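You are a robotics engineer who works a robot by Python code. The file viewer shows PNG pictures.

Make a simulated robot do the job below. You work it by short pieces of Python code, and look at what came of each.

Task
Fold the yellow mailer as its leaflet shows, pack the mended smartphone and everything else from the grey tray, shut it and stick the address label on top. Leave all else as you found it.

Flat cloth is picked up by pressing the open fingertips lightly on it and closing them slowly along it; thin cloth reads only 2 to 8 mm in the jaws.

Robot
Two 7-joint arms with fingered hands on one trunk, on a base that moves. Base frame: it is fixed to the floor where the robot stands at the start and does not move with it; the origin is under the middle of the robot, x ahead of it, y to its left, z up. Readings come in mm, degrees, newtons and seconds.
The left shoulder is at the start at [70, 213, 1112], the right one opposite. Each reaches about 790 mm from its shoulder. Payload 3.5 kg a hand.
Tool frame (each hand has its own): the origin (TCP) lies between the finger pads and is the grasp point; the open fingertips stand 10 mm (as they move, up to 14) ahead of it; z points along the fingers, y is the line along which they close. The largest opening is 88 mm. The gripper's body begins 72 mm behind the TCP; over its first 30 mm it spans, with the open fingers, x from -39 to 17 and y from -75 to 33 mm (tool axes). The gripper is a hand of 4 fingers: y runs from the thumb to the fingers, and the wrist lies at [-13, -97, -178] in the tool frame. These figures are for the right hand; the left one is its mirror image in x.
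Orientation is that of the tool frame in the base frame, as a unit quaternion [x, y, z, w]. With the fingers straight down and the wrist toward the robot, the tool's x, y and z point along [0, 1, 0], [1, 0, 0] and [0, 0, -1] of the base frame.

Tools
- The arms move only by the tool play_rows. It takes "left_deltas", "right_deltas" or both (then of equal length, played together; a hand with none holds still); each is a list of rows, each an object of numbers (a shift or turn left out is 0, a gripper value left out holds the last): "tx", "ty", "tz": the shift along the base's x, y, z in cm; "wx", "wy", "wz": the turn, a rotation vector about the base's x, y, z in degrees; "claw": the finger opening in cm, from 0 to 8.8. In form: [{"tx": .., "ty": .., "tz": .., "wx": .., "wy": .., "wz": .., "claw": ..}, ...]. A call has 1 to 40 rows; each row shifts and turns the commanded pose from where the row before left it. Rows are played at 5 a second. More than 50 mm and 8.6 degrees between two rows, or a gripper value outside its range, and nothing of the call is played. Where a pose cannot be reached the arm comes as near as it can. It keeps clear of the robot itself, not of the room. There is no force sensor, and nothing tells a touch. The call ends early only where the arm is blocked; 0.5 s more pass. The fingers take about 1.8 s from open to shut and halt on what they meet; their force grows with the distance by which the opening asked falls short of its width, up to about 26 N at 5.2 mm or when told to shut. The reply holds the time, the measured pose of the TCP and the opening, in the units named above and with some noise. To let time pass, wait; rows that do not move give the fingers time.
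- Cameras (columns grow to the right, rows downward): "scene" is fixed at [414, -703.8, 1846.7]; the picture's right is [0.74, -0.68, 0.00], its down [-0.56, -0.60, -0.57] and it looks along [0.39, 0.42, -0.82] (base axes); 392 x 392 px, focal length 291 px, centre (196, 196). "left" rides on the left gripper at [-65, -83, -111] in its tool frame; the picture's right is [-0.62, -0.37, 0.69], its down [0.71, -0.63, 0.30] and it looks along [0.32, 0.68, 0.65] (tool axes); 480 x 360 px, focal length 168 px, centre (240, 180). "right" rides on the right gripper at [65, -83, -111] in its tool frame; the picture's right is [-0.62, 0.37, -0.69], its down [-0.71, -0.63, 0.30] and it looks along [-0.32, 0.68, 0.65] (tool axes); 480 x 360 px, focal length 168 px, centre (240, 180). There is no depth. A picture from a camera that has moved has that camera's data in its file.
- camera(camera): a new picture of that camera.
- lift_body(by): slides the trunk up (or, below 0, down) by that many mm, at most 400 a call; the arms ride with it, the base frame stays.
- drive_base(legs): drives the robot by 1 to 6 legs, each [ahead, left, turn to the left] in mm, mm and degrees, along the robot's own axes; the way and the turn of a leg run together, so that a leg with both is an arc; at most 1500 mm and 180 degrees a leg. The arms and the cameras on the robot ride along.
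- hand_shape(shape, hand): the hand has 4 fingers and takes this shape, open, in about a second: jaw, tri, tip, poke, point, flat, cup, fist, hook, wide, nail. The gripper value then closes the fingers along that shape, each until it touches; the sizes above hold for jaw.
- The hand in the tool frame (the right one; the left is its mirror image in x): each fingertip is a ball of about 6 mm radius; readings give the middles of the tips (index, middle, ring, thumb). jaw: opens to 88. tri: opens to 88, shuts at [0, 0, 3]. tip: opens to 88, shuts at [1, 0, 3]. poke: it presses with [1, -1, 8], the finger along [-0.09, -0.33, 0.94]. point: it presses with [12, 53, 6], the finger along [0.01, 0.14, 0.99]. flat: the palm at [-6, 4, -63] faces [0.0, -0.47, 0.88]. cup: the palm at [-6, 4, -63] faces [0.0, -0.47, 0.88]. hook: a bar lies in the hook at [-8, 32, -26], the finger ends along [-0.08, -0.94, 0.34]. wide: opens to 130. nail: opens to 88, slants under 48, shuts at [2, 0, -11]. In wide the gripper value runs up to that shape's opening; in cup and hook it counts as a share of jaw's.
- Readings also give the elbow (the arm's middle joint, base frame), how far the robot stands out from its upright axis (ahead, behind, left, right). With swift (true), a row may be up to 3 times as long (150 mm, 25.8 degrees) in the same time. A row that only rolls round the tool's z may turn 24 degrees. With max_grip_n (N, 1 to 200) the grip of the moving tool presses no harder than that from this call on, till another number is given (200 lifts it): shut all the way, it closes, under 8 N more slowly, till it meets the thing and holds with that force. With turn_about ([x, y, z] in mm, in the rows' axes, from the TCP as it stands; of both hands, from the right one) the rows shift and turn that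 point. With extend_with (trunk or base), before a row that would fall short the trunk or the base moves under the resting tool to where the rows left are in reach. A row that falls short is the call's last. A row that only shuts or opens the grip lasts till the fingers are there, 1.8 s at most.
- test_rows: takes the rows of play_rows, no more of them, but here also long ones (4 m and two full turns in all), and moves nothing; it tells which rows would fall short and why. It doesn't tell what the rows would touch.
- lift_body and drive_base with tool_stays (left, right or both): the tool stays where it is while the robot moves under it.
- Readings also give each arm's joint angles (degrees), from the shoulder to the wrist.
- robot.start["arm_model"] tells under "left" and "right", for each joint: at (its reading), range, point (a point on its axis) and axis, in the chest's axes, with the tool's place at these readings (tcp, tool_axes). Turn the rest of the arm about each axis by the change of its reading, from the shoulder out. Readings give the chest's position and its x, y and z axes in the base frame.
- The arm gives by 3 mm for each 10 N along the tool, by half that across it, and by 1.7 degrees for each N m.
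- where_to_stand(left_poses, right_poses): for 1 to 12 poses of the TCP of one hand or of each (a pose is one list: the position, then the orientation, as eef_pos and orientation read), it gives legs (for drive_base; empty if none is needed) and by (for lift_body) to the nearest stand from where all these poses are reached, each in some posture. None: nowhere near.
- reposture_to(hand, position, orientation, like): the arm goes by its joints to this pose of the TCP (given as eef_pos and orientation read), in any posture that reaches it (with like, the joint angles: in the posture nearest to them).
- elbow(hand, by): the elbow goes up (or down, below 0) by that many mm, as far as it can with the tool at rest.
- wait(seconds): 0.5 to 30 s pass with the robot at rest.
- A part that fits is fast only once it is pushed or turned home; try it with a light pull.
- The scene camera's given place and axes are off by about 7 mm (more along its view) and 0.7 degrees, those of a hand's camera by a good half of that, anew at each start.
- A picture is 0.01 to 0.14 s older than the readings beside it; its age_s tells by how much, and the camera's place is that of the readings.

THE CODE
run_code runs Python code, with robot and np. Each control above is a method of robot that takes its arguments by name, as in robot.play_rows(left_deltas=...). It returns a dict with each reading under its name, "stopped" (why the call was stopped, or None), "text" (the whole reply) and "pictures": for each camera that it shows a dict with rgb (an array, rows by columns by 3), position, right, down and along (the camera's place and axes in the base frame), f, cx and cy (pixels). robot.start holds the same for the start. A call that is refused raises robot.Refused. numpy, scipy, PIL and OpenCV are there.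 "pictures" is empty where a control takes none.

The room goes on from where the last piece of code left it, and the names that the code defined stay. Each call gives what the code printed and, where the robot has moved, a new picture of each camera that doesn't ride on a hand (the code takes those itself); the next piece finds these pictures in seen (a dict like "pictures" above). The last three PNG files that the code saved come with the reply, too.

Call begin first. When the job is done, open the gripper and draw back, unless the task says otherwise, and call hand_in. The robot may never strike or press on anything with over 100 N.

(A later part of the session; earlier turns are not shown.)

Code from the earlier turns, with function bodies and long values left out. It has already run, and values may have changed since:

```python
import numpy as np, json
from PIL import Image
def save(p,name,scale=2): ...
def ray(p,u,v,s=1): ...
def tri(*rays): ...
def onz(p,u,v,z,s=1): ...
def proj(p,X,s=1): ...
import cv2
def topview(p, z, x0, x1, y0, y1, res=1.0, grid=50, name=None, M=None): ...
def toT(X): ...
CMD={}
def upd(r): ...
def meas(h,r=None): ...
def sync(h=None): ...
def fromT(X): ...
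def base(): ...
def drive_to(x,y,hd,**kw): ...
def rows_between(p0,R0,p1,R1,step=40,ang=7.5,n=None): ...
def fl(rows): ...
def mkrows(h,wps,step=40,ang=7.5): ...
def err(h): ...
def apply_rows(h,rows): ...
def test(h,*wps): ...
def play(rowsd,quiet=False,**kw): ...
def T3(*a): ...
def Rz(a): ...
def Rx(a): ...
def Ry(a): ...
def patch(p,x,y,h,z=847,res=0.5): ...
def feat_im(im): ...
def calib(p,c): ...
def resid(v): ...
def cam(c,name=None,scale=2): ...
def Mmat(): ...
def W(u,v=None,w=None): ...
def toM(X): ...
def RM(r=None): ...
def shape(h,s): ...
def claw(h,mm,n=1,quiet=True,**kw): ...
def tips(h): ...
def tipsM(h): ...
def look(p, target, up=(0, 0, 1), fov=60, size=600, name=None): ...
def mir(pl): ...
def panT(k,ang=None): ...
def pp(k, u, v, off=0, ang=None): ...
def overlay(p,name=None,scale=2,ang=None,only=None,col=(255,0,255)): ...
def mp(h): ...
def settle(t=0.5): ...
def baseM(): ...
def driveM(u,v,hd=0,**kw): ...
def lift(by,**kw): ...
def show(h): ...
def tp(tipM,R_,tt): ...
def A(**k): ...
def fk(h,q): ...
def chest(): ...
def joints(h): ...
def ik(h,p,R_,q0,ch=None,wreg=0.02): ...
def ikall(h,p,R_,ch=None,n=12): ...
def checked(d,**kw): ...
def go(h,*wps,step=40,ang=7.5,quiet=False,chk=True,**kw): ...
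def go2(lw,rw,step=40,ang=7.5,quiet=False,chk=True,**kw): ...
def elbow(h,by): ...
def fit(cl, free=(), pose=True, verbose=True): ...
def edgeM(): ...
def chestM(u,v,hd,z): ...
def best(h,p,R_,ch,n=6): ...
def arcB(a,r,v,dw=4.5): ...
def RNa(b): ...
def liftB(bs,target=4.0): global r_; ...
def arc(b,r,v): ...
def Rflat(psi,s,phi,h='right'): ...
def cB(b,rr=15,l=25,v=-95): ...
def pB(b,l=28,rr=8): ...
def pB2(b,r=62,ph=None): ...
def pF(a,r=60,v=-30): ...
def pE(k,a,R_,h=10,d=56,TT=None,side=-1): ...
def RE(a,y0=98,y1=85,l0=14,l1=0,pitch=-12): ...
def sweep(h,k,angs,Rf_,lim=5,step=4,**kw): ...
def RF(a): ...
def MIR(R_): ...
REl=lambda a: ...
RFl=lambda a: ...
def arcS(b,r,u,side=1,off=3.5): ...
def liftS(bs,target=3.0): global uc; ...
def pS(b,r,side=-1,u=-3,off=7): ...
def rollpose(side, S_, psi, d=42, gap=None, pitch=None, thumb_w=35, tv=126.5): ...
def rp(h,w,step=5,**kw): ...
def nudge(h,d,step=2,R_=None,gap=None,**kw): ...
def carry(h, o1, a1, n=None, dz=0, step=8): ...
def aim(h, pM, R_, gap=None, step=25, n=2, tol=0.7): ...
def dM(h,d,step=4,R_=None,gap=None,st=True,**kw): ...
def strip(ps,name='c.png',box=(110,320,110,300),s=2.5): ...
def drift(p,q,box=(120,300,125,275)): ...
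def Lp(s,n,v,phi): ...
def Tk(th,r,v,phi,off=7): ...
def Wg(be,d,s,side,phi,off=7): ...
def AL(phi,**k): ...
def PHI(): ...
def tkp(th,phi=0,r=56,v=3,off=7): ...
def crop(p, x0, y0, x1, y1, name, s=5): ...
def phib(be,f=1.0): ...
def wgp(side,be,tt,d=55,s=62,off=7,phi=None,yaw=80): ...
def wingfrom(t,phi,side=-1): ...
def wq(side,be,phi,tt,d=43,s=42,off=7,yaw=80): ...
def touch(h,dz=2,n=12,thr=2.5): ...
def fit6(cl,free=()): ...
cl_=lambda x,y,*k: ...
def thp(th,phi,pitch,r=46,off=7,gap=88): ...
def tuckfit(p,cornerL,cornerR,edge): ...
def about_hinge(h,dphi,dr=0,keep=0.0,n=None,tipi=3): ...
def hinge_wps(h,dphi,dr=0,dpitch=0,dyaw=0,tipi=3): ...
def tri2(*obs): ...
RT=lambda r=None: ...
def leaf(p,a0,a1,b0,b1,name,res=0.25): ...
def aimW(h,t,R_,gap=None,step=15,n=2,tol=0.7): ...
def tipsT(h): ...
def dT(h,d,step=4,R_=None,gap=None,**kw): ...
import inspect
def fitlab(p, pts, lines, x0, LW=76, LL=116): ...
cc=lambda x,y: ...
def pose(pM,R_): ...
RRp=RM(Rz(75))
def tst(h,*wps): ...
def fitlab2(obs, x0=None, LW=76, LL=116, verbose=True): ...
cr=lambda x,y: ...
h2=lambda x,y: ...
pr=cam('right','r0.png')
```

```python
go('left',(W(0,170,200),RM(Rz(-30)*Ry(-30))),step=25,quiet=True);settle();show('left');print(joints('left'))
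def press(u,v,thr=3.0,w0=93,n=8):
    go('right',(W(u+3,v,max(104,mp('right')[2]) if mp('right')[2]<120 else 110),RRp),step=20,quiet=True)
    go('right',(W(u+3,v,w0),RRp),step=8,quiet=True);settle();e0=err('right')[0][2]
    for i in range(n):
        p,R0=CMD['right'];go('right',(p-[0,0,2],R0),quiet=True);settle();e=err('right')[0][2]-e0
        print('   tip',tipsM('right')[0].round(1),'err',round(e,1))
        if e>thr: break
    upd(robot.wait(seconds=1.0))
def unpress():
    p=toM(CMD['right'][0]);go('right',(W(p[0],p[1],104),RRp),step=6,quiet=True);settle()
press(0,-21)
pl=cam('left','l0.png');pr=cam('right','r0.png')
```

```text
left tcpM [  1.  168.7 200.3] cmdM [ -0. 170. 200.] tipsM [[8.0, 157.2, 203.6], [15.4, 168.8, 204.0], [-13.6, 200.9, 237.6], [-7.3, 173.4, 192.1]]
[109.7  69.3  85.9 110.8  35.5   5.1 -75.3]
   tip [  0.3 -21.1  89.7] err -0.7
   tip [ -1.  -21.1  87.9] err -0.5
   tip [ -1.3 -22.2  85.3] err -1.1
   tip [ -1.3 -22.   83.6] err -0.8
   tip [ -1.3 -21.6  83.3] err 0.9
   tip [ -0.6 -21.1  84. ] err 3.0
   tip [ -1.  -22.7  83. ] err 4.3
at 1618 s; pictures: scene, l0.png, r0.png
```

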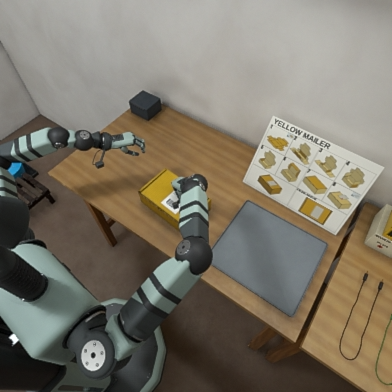

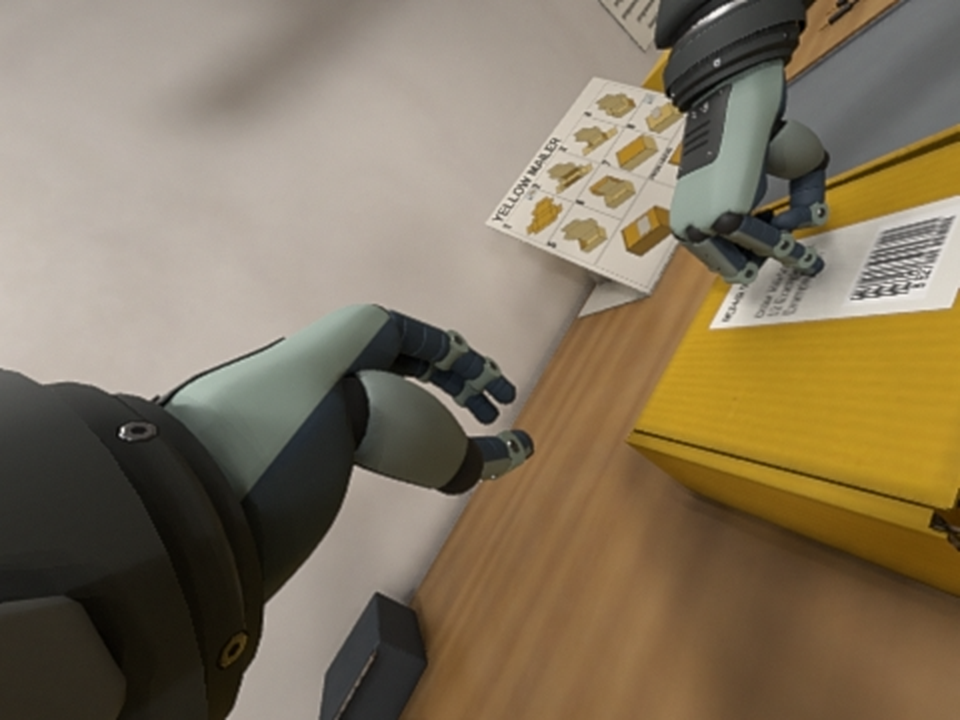

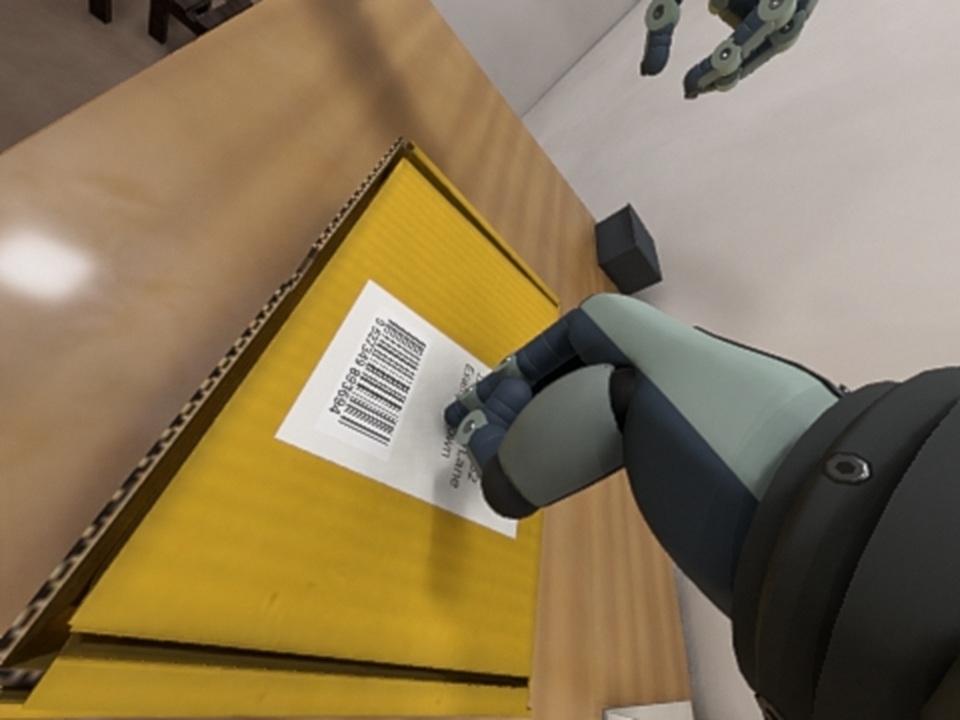

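```python
unpress()
for u,v in [(-45,-21),(-45,-48),(-45,5),(0,5),(44,5),(44,-48),(0,-48)]:
    print('press',u,v);press(u,v,thr=2.0,w0=90,n=7);unpress()
go('right',(W(30,-70,190),RRp),step=20,quiet=True);settle()
pl=cam('left','l0.png');pr=cam('right','r0.png')
topview(pr,77,-120,120,-160,160,res=0.4,grid=25,name='t1.png',M=Mmat());
```

```text
press -45 -21
   tip [-46.2 -18.8  85.7] err -1.1
   tip [-46.7 -19.1  84.7] err -0.1
   tip [-46.1 -22.   82.3] err 0.1
   tip [-45.9 -21.6  82. ] err 1.8
   tip [-45.5 -19.2  82.1] err 3.5
press -45 -48
   tip [-44.5 -47.2  86.2] err 0.1
   tip [-44.7 -47.8  84.8] err 0.7
   tip [-45.7 -47.1  83.4] err 1.3
   tip [-44.8 -46.8  82.9] err 2.1
press -45 5
   tip [-45.1   6.1  86.9] err 0.9
   tip [-46.2   4.9  84.4] err 0.4
   tip [-45.4   6.1  82.7] err 0.7
   tip [-45.5   6.   82.4] err 2.4
press 0 5
   tip [-0.2  5.9 86.6] err -1.3
   tip [ 0.1  6.1 86.7] err 0.8
   tip [ 1.   5.5 84.2] err 0.9
   tip [ 0.   4.9 84.1] err 1.8
   tip [-0.4  4.7 84.2] err 3.9
press 44 5
   tip [45.   6.  85.8] err 0.2
   tip [42.8  6.4 83.9] err 0.3
   tip [44.8  5.7 84.1] err 0.8
   tip [45.6  7.2 85. ] err 3.7
press 44 -48
   tip [ 44.6 -46.3  86.7] err -0.5
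   tip [ 45.  -47.8  86.1] err 0.9
   tip [ 43.9 -48.3  84.8] err 1.4
   tip [ 42.1 -48.4  84. ] err 3.5
press 0 -48
   tip [  0.9 -47.9  87.1] err 0.1
   tip [  0.9 -47.8  83.2] err -1.8
   tip [  1.1 -46.8  83.5] err -0.1
   tip [ -0.  -48.2  83.2] err 1.0
   tip [  0.2 -47.9  82.8] err 2.6
at 1690 s; pictures: scene, l0.png, r0.png, t1.png
```

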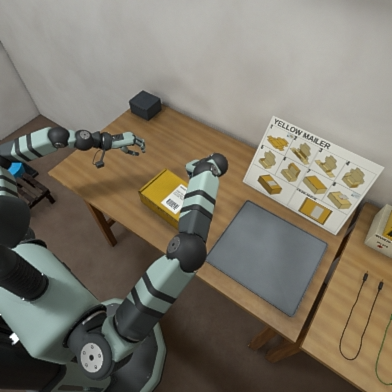

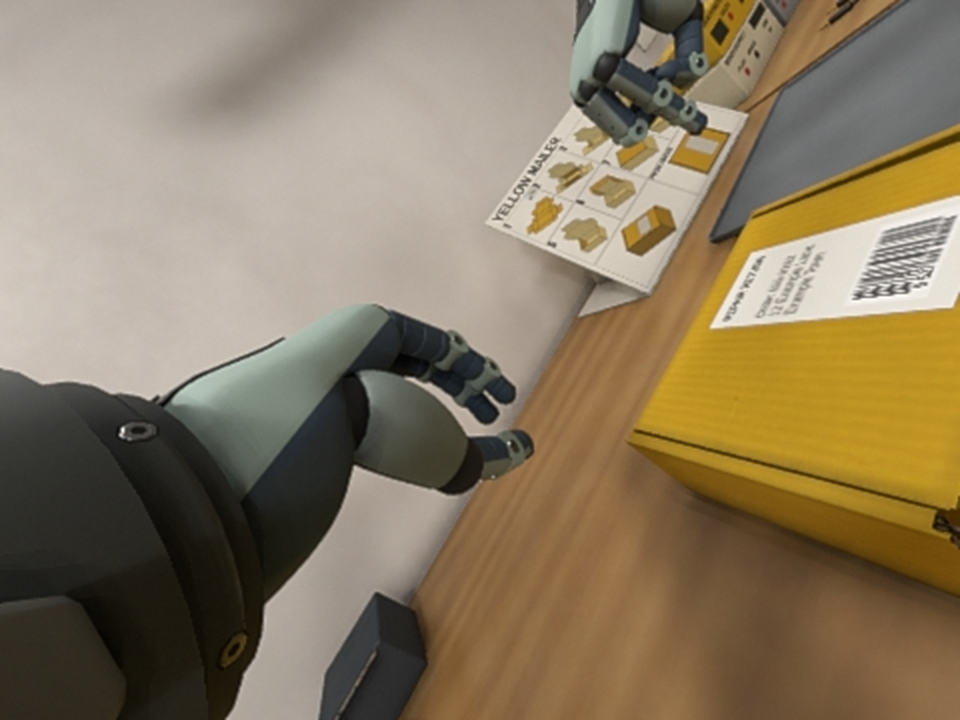

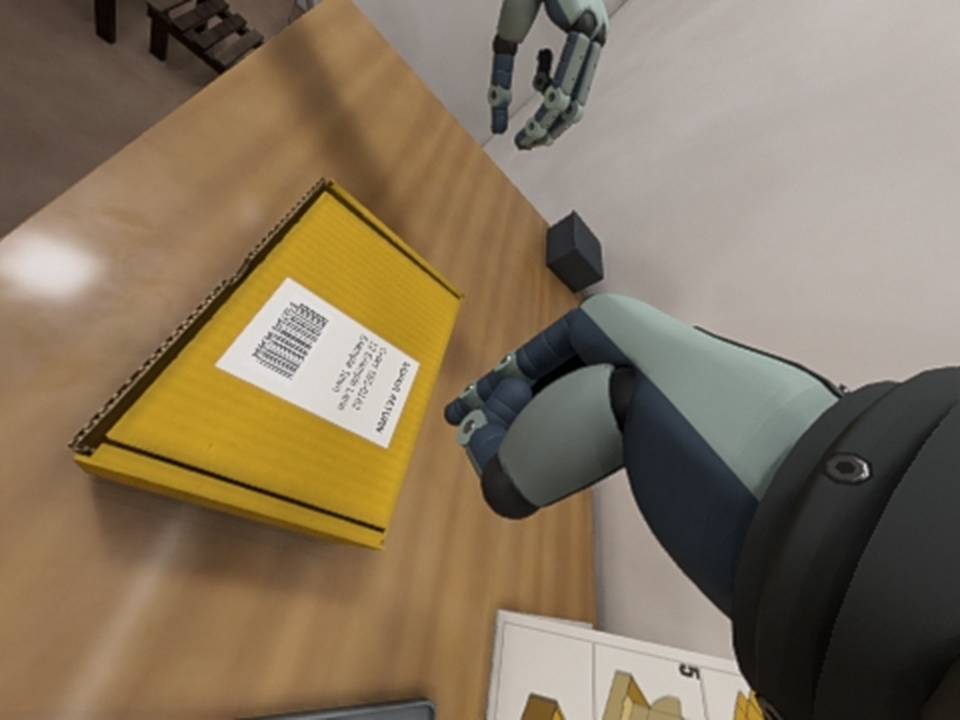

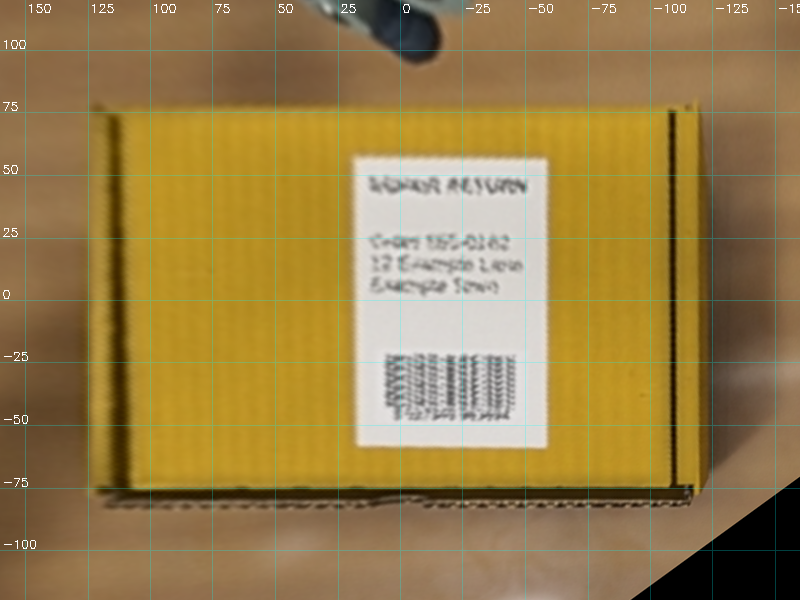

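```python
pl_a=cam('left')
go('right',(W(3,-25,110),RRp),step=20,quiet=True)
go('right',(W(3,-25,90),RRp),step=8,quiet=True);settle()
dM('right',(0,0,-7),step=2);print(err('right')[0])
pl_b=cam('left')
dM('right',(0,8,0),step=1.5);print(err('right')[0])
pl_c=cam('left')
unpress()
go('right',(W(30,-70,190),RRp),step=20,quiet=True);settle()
pl_d=cam('left');pr=cam('right')
ims=[np.asarray(p['rgb'])[50:300,300:480].astype(np.uint8) for p in (pl_a,pl_b,pl_c,pl_d)]
Image.fromarray(cv2.resize(np.hstack(ims),None,fx=2,fy=2,interpolation=cv2.INTER_CUBIC)).save('c1.png')
topview(pr,77,-120,120,-160,160,res=0.4,grid=25,name='t1.png',M=Mmat());
```

```text
right tcp [  2.8 -24.5  84.9] tips [[1.1, -24.0, 81.9], [9.4, -29.6, 123.0], [21.0, -35.6, 130.9], [-2.7, -25.3, 119.1]] gap 0.2
[-0.3  0.5  1.9]
right tcp [  0.7 -17.4  86. ] tips [[-0.8, -15.7, 84.0], [7.4, -22.5, 124.1], [19.0, -28.5, 132.0], [-4.7, -18.2, 120.2]] gap 0.2
[-2.2 -0.6  3. ]
at 1700 s; pictures: scene, c1.png, t1.png
```

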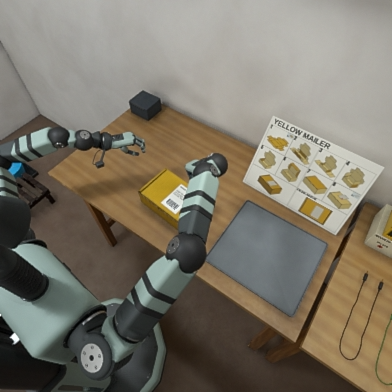

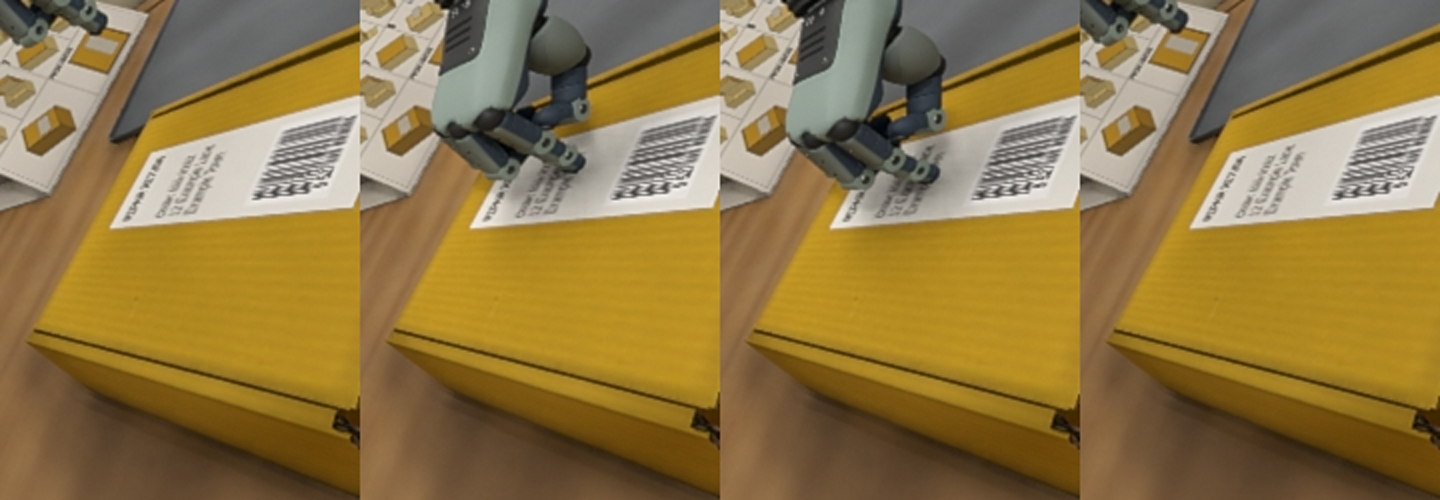

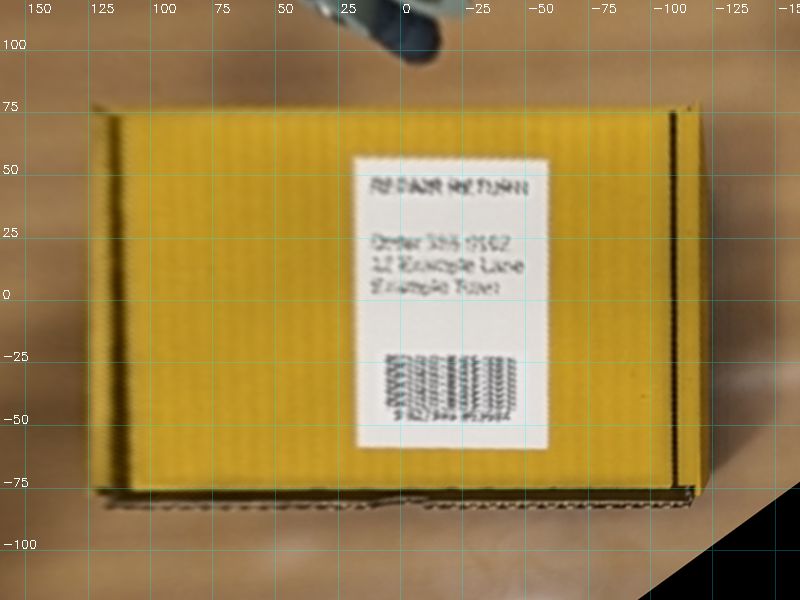

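```python
lift(60)
go('right',(W(-60,-230,270),RM(Rz(25)*Ry(-10))),step=25,quiet=True);settle()
sh=lambda h,s:(shape(h,s) if list(inspect.signature(shape).parameters)[0]=='h' else shape(s,h))
sh('right','jaw');sh('left','jaw')
play({'left':[{'claw':8.8}],'right':[{'claw':8.8}]},quiet=True,max_grip_n=200);settle()
show('left');show('right');print(joints('left'),joints('right'))
upd(robot.wait(seconds=8))
pl=cam('left','l0.png');pr=cam('right','r0.png');ps=cam('scene')
s0=np.asarray(robot.start['pictures']['scene']['rgb']).astype(np.uint8);s1=np.asarray(ps['rgb']).astype(np.uint8)
Image.fromarray(cv2.resize(np.hstack([s0,s1]),None,fx=2,fy=2,interpolation=cv2.INTER_CUBIC)).save('c1.png')
```

```text
chest [223.3, -299.2, 1145.4] None
left tcpM [  1.1 168.  260.5] cmdM [  1.5 169.3 261.5] tipsM [[37.0, 140.6, 283.8], [44.3, 153.9, 282.4], [50.3, 166.4, 285.9], [-35.9, 189.1, 234.7]]
right tcpM [ -60.  -230.2  269.3] cmdM [ -60. -230.  270.] tipsM [[-18.5, -204.7, 275.7], [-10.7, -217.6, 274.6], [-4.9, -230.2, 278.2], [-103.6, -250.3, 259.1]]
[108.3  69.2  87.9 110.6  36.3   5.1 -75.6] [142.3  52.4  60.7 115.   51.9  -3.9 -47.6]
at 1716 s; pictures: scene, l0.png, r0.png, c1.png
```

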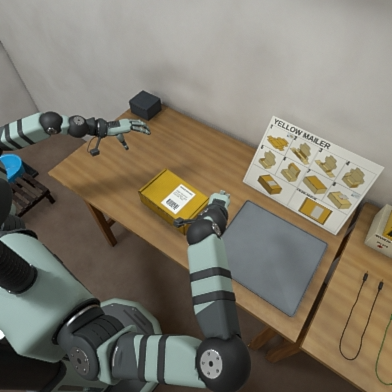

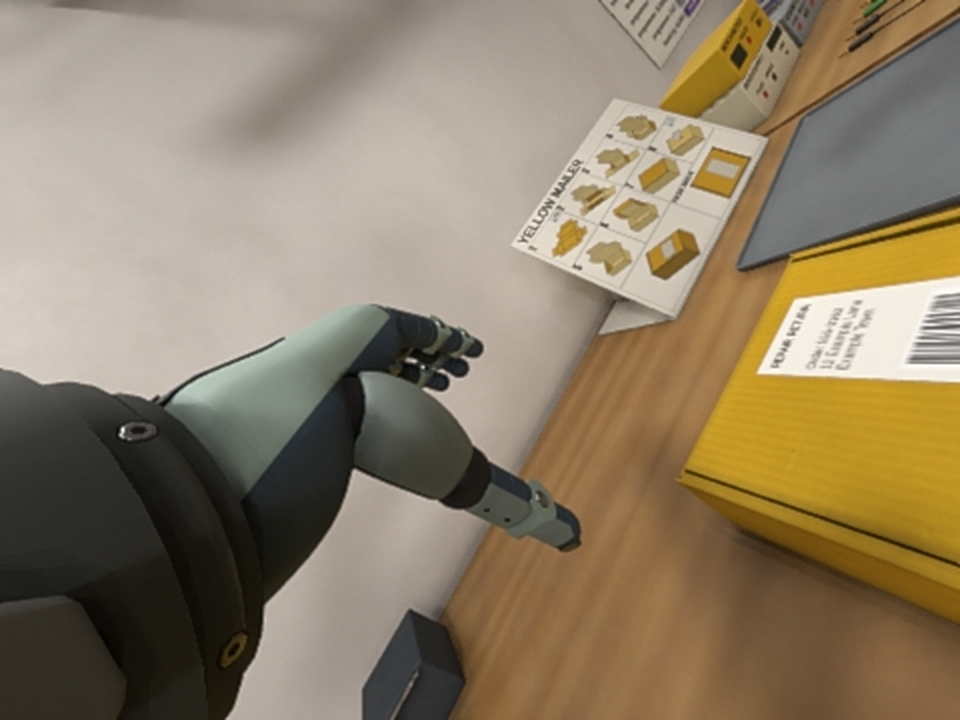

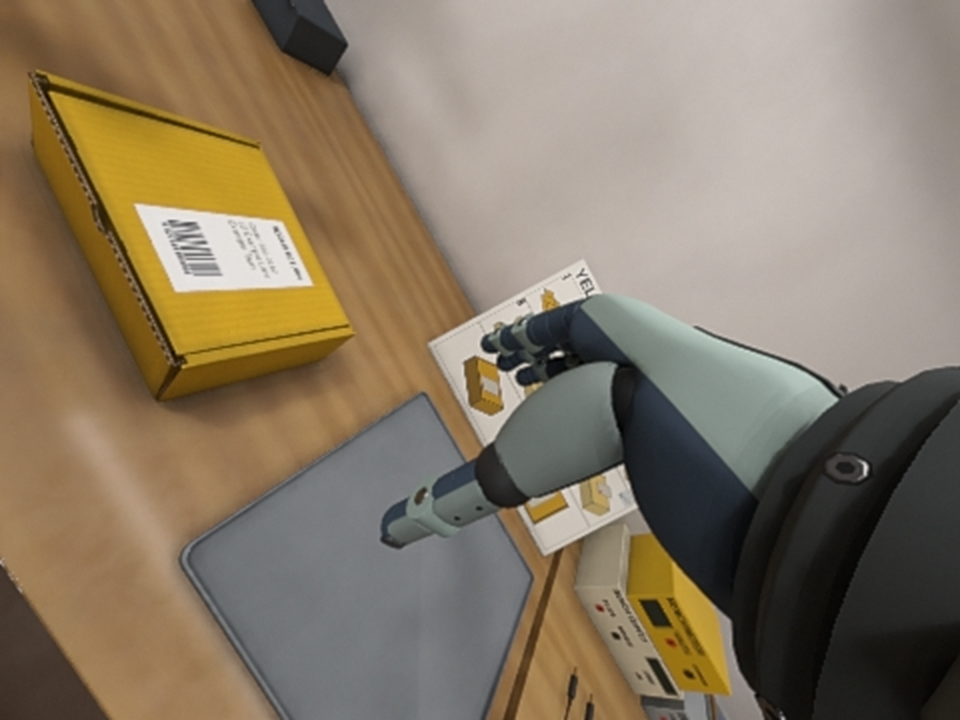

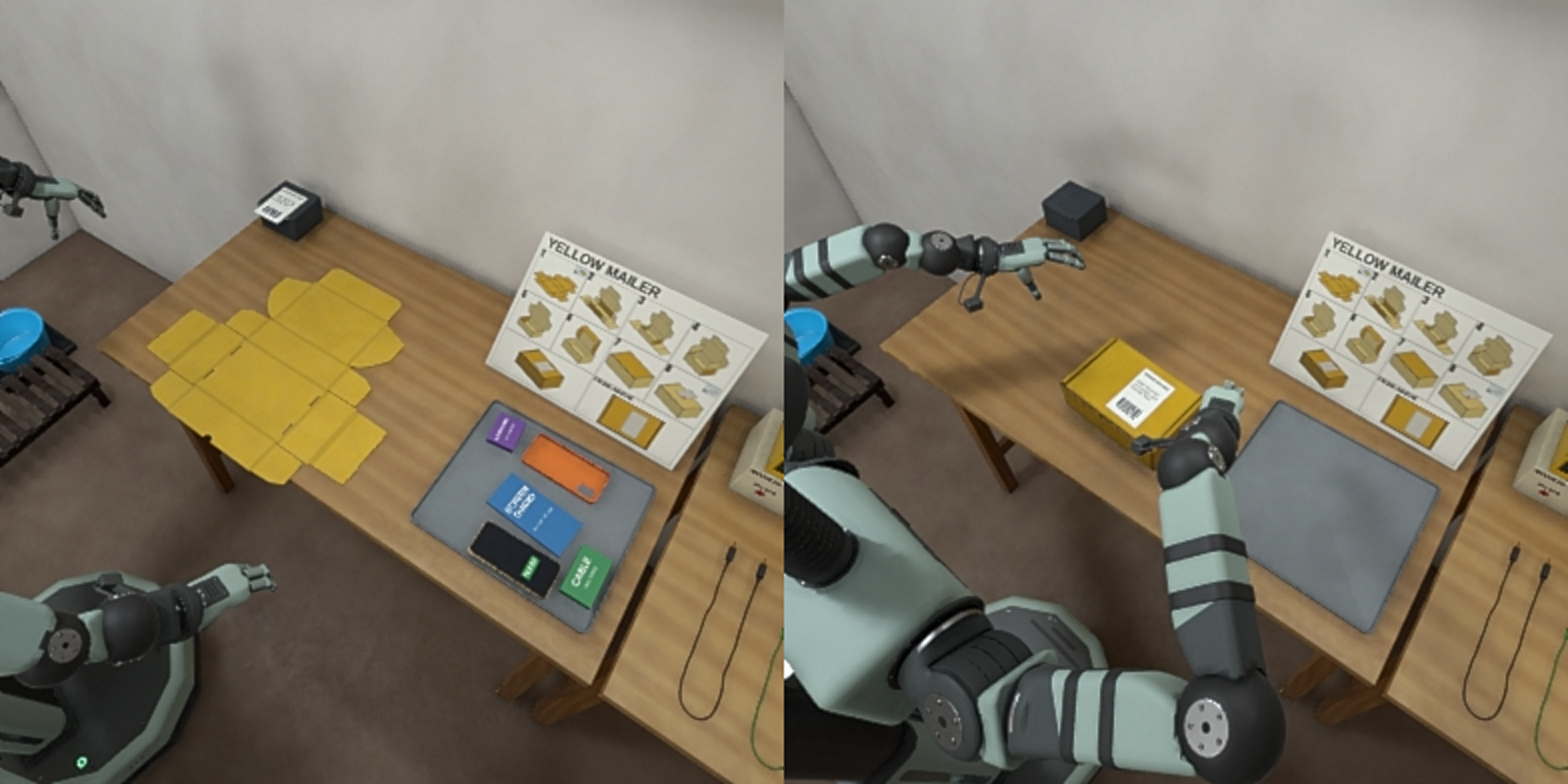

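```python
r=upd(robot.drive_base(legs=[[-170,130,0]]));settle();sync();print(base(),r['stopped'])
upd(robot.wait(seconds=5))
ps=cam('scene','s0.png');pr=cam('right')
look(pr,W(0,0,45),fov=45,size=700,name='c1.png')
topview(ps,77,-120,120,-160,160,res=0.4,grid=25,name='t1.png',M=Mmat());
```

```text
[  34.6 -189.2    6.7] None
at 1723 s; pictures: scene, s0.png, c1.png, t1.png
```

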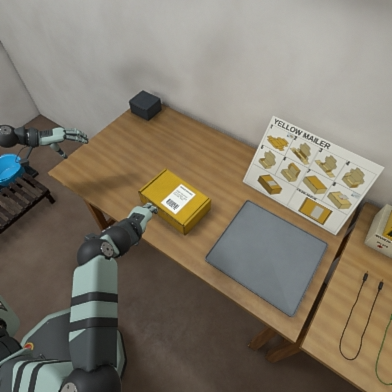

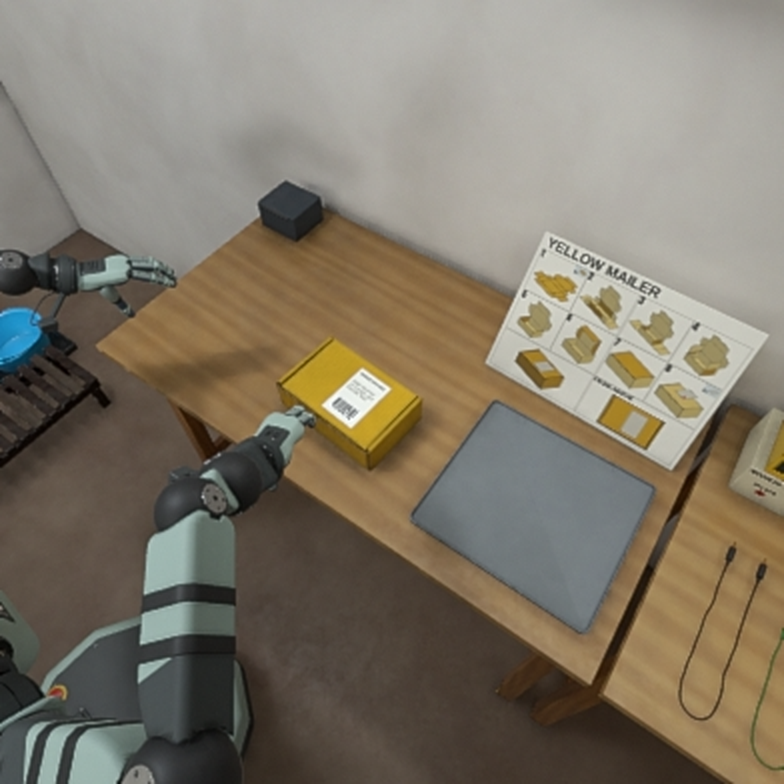

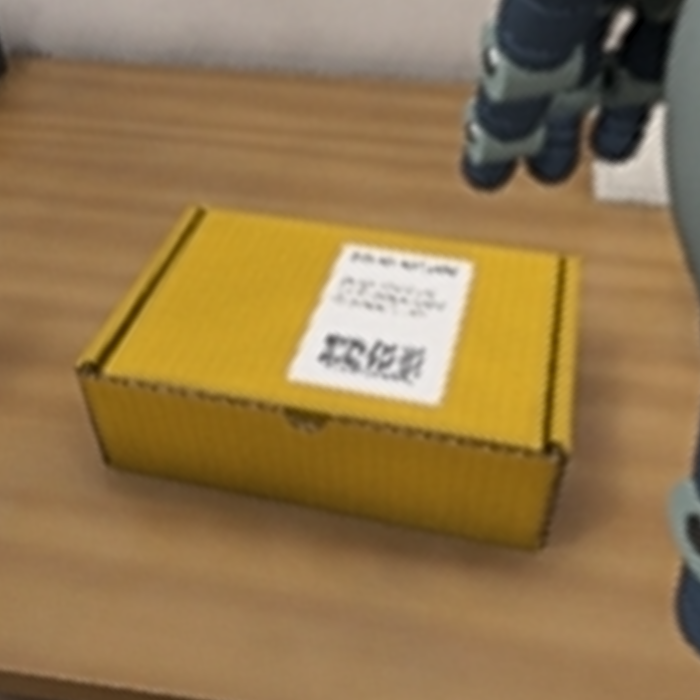

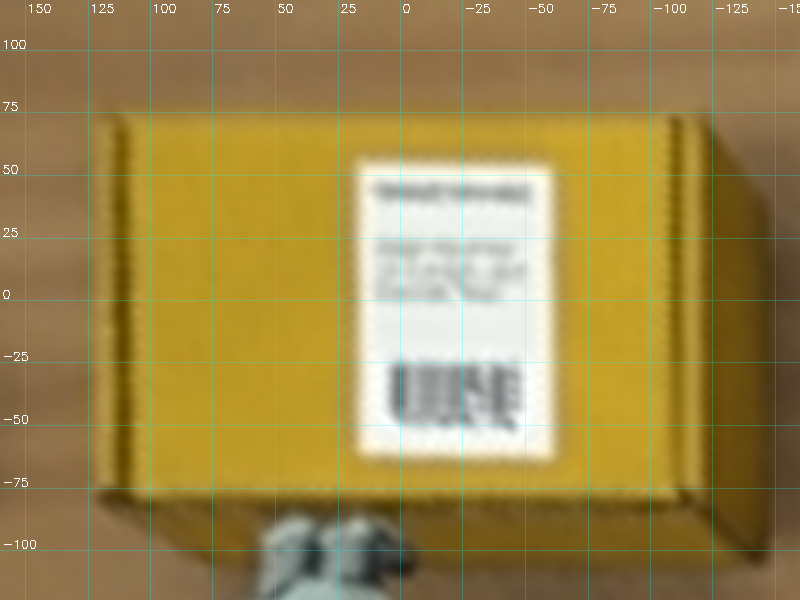

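Request:
hand_in()

```text
Handed in.
```

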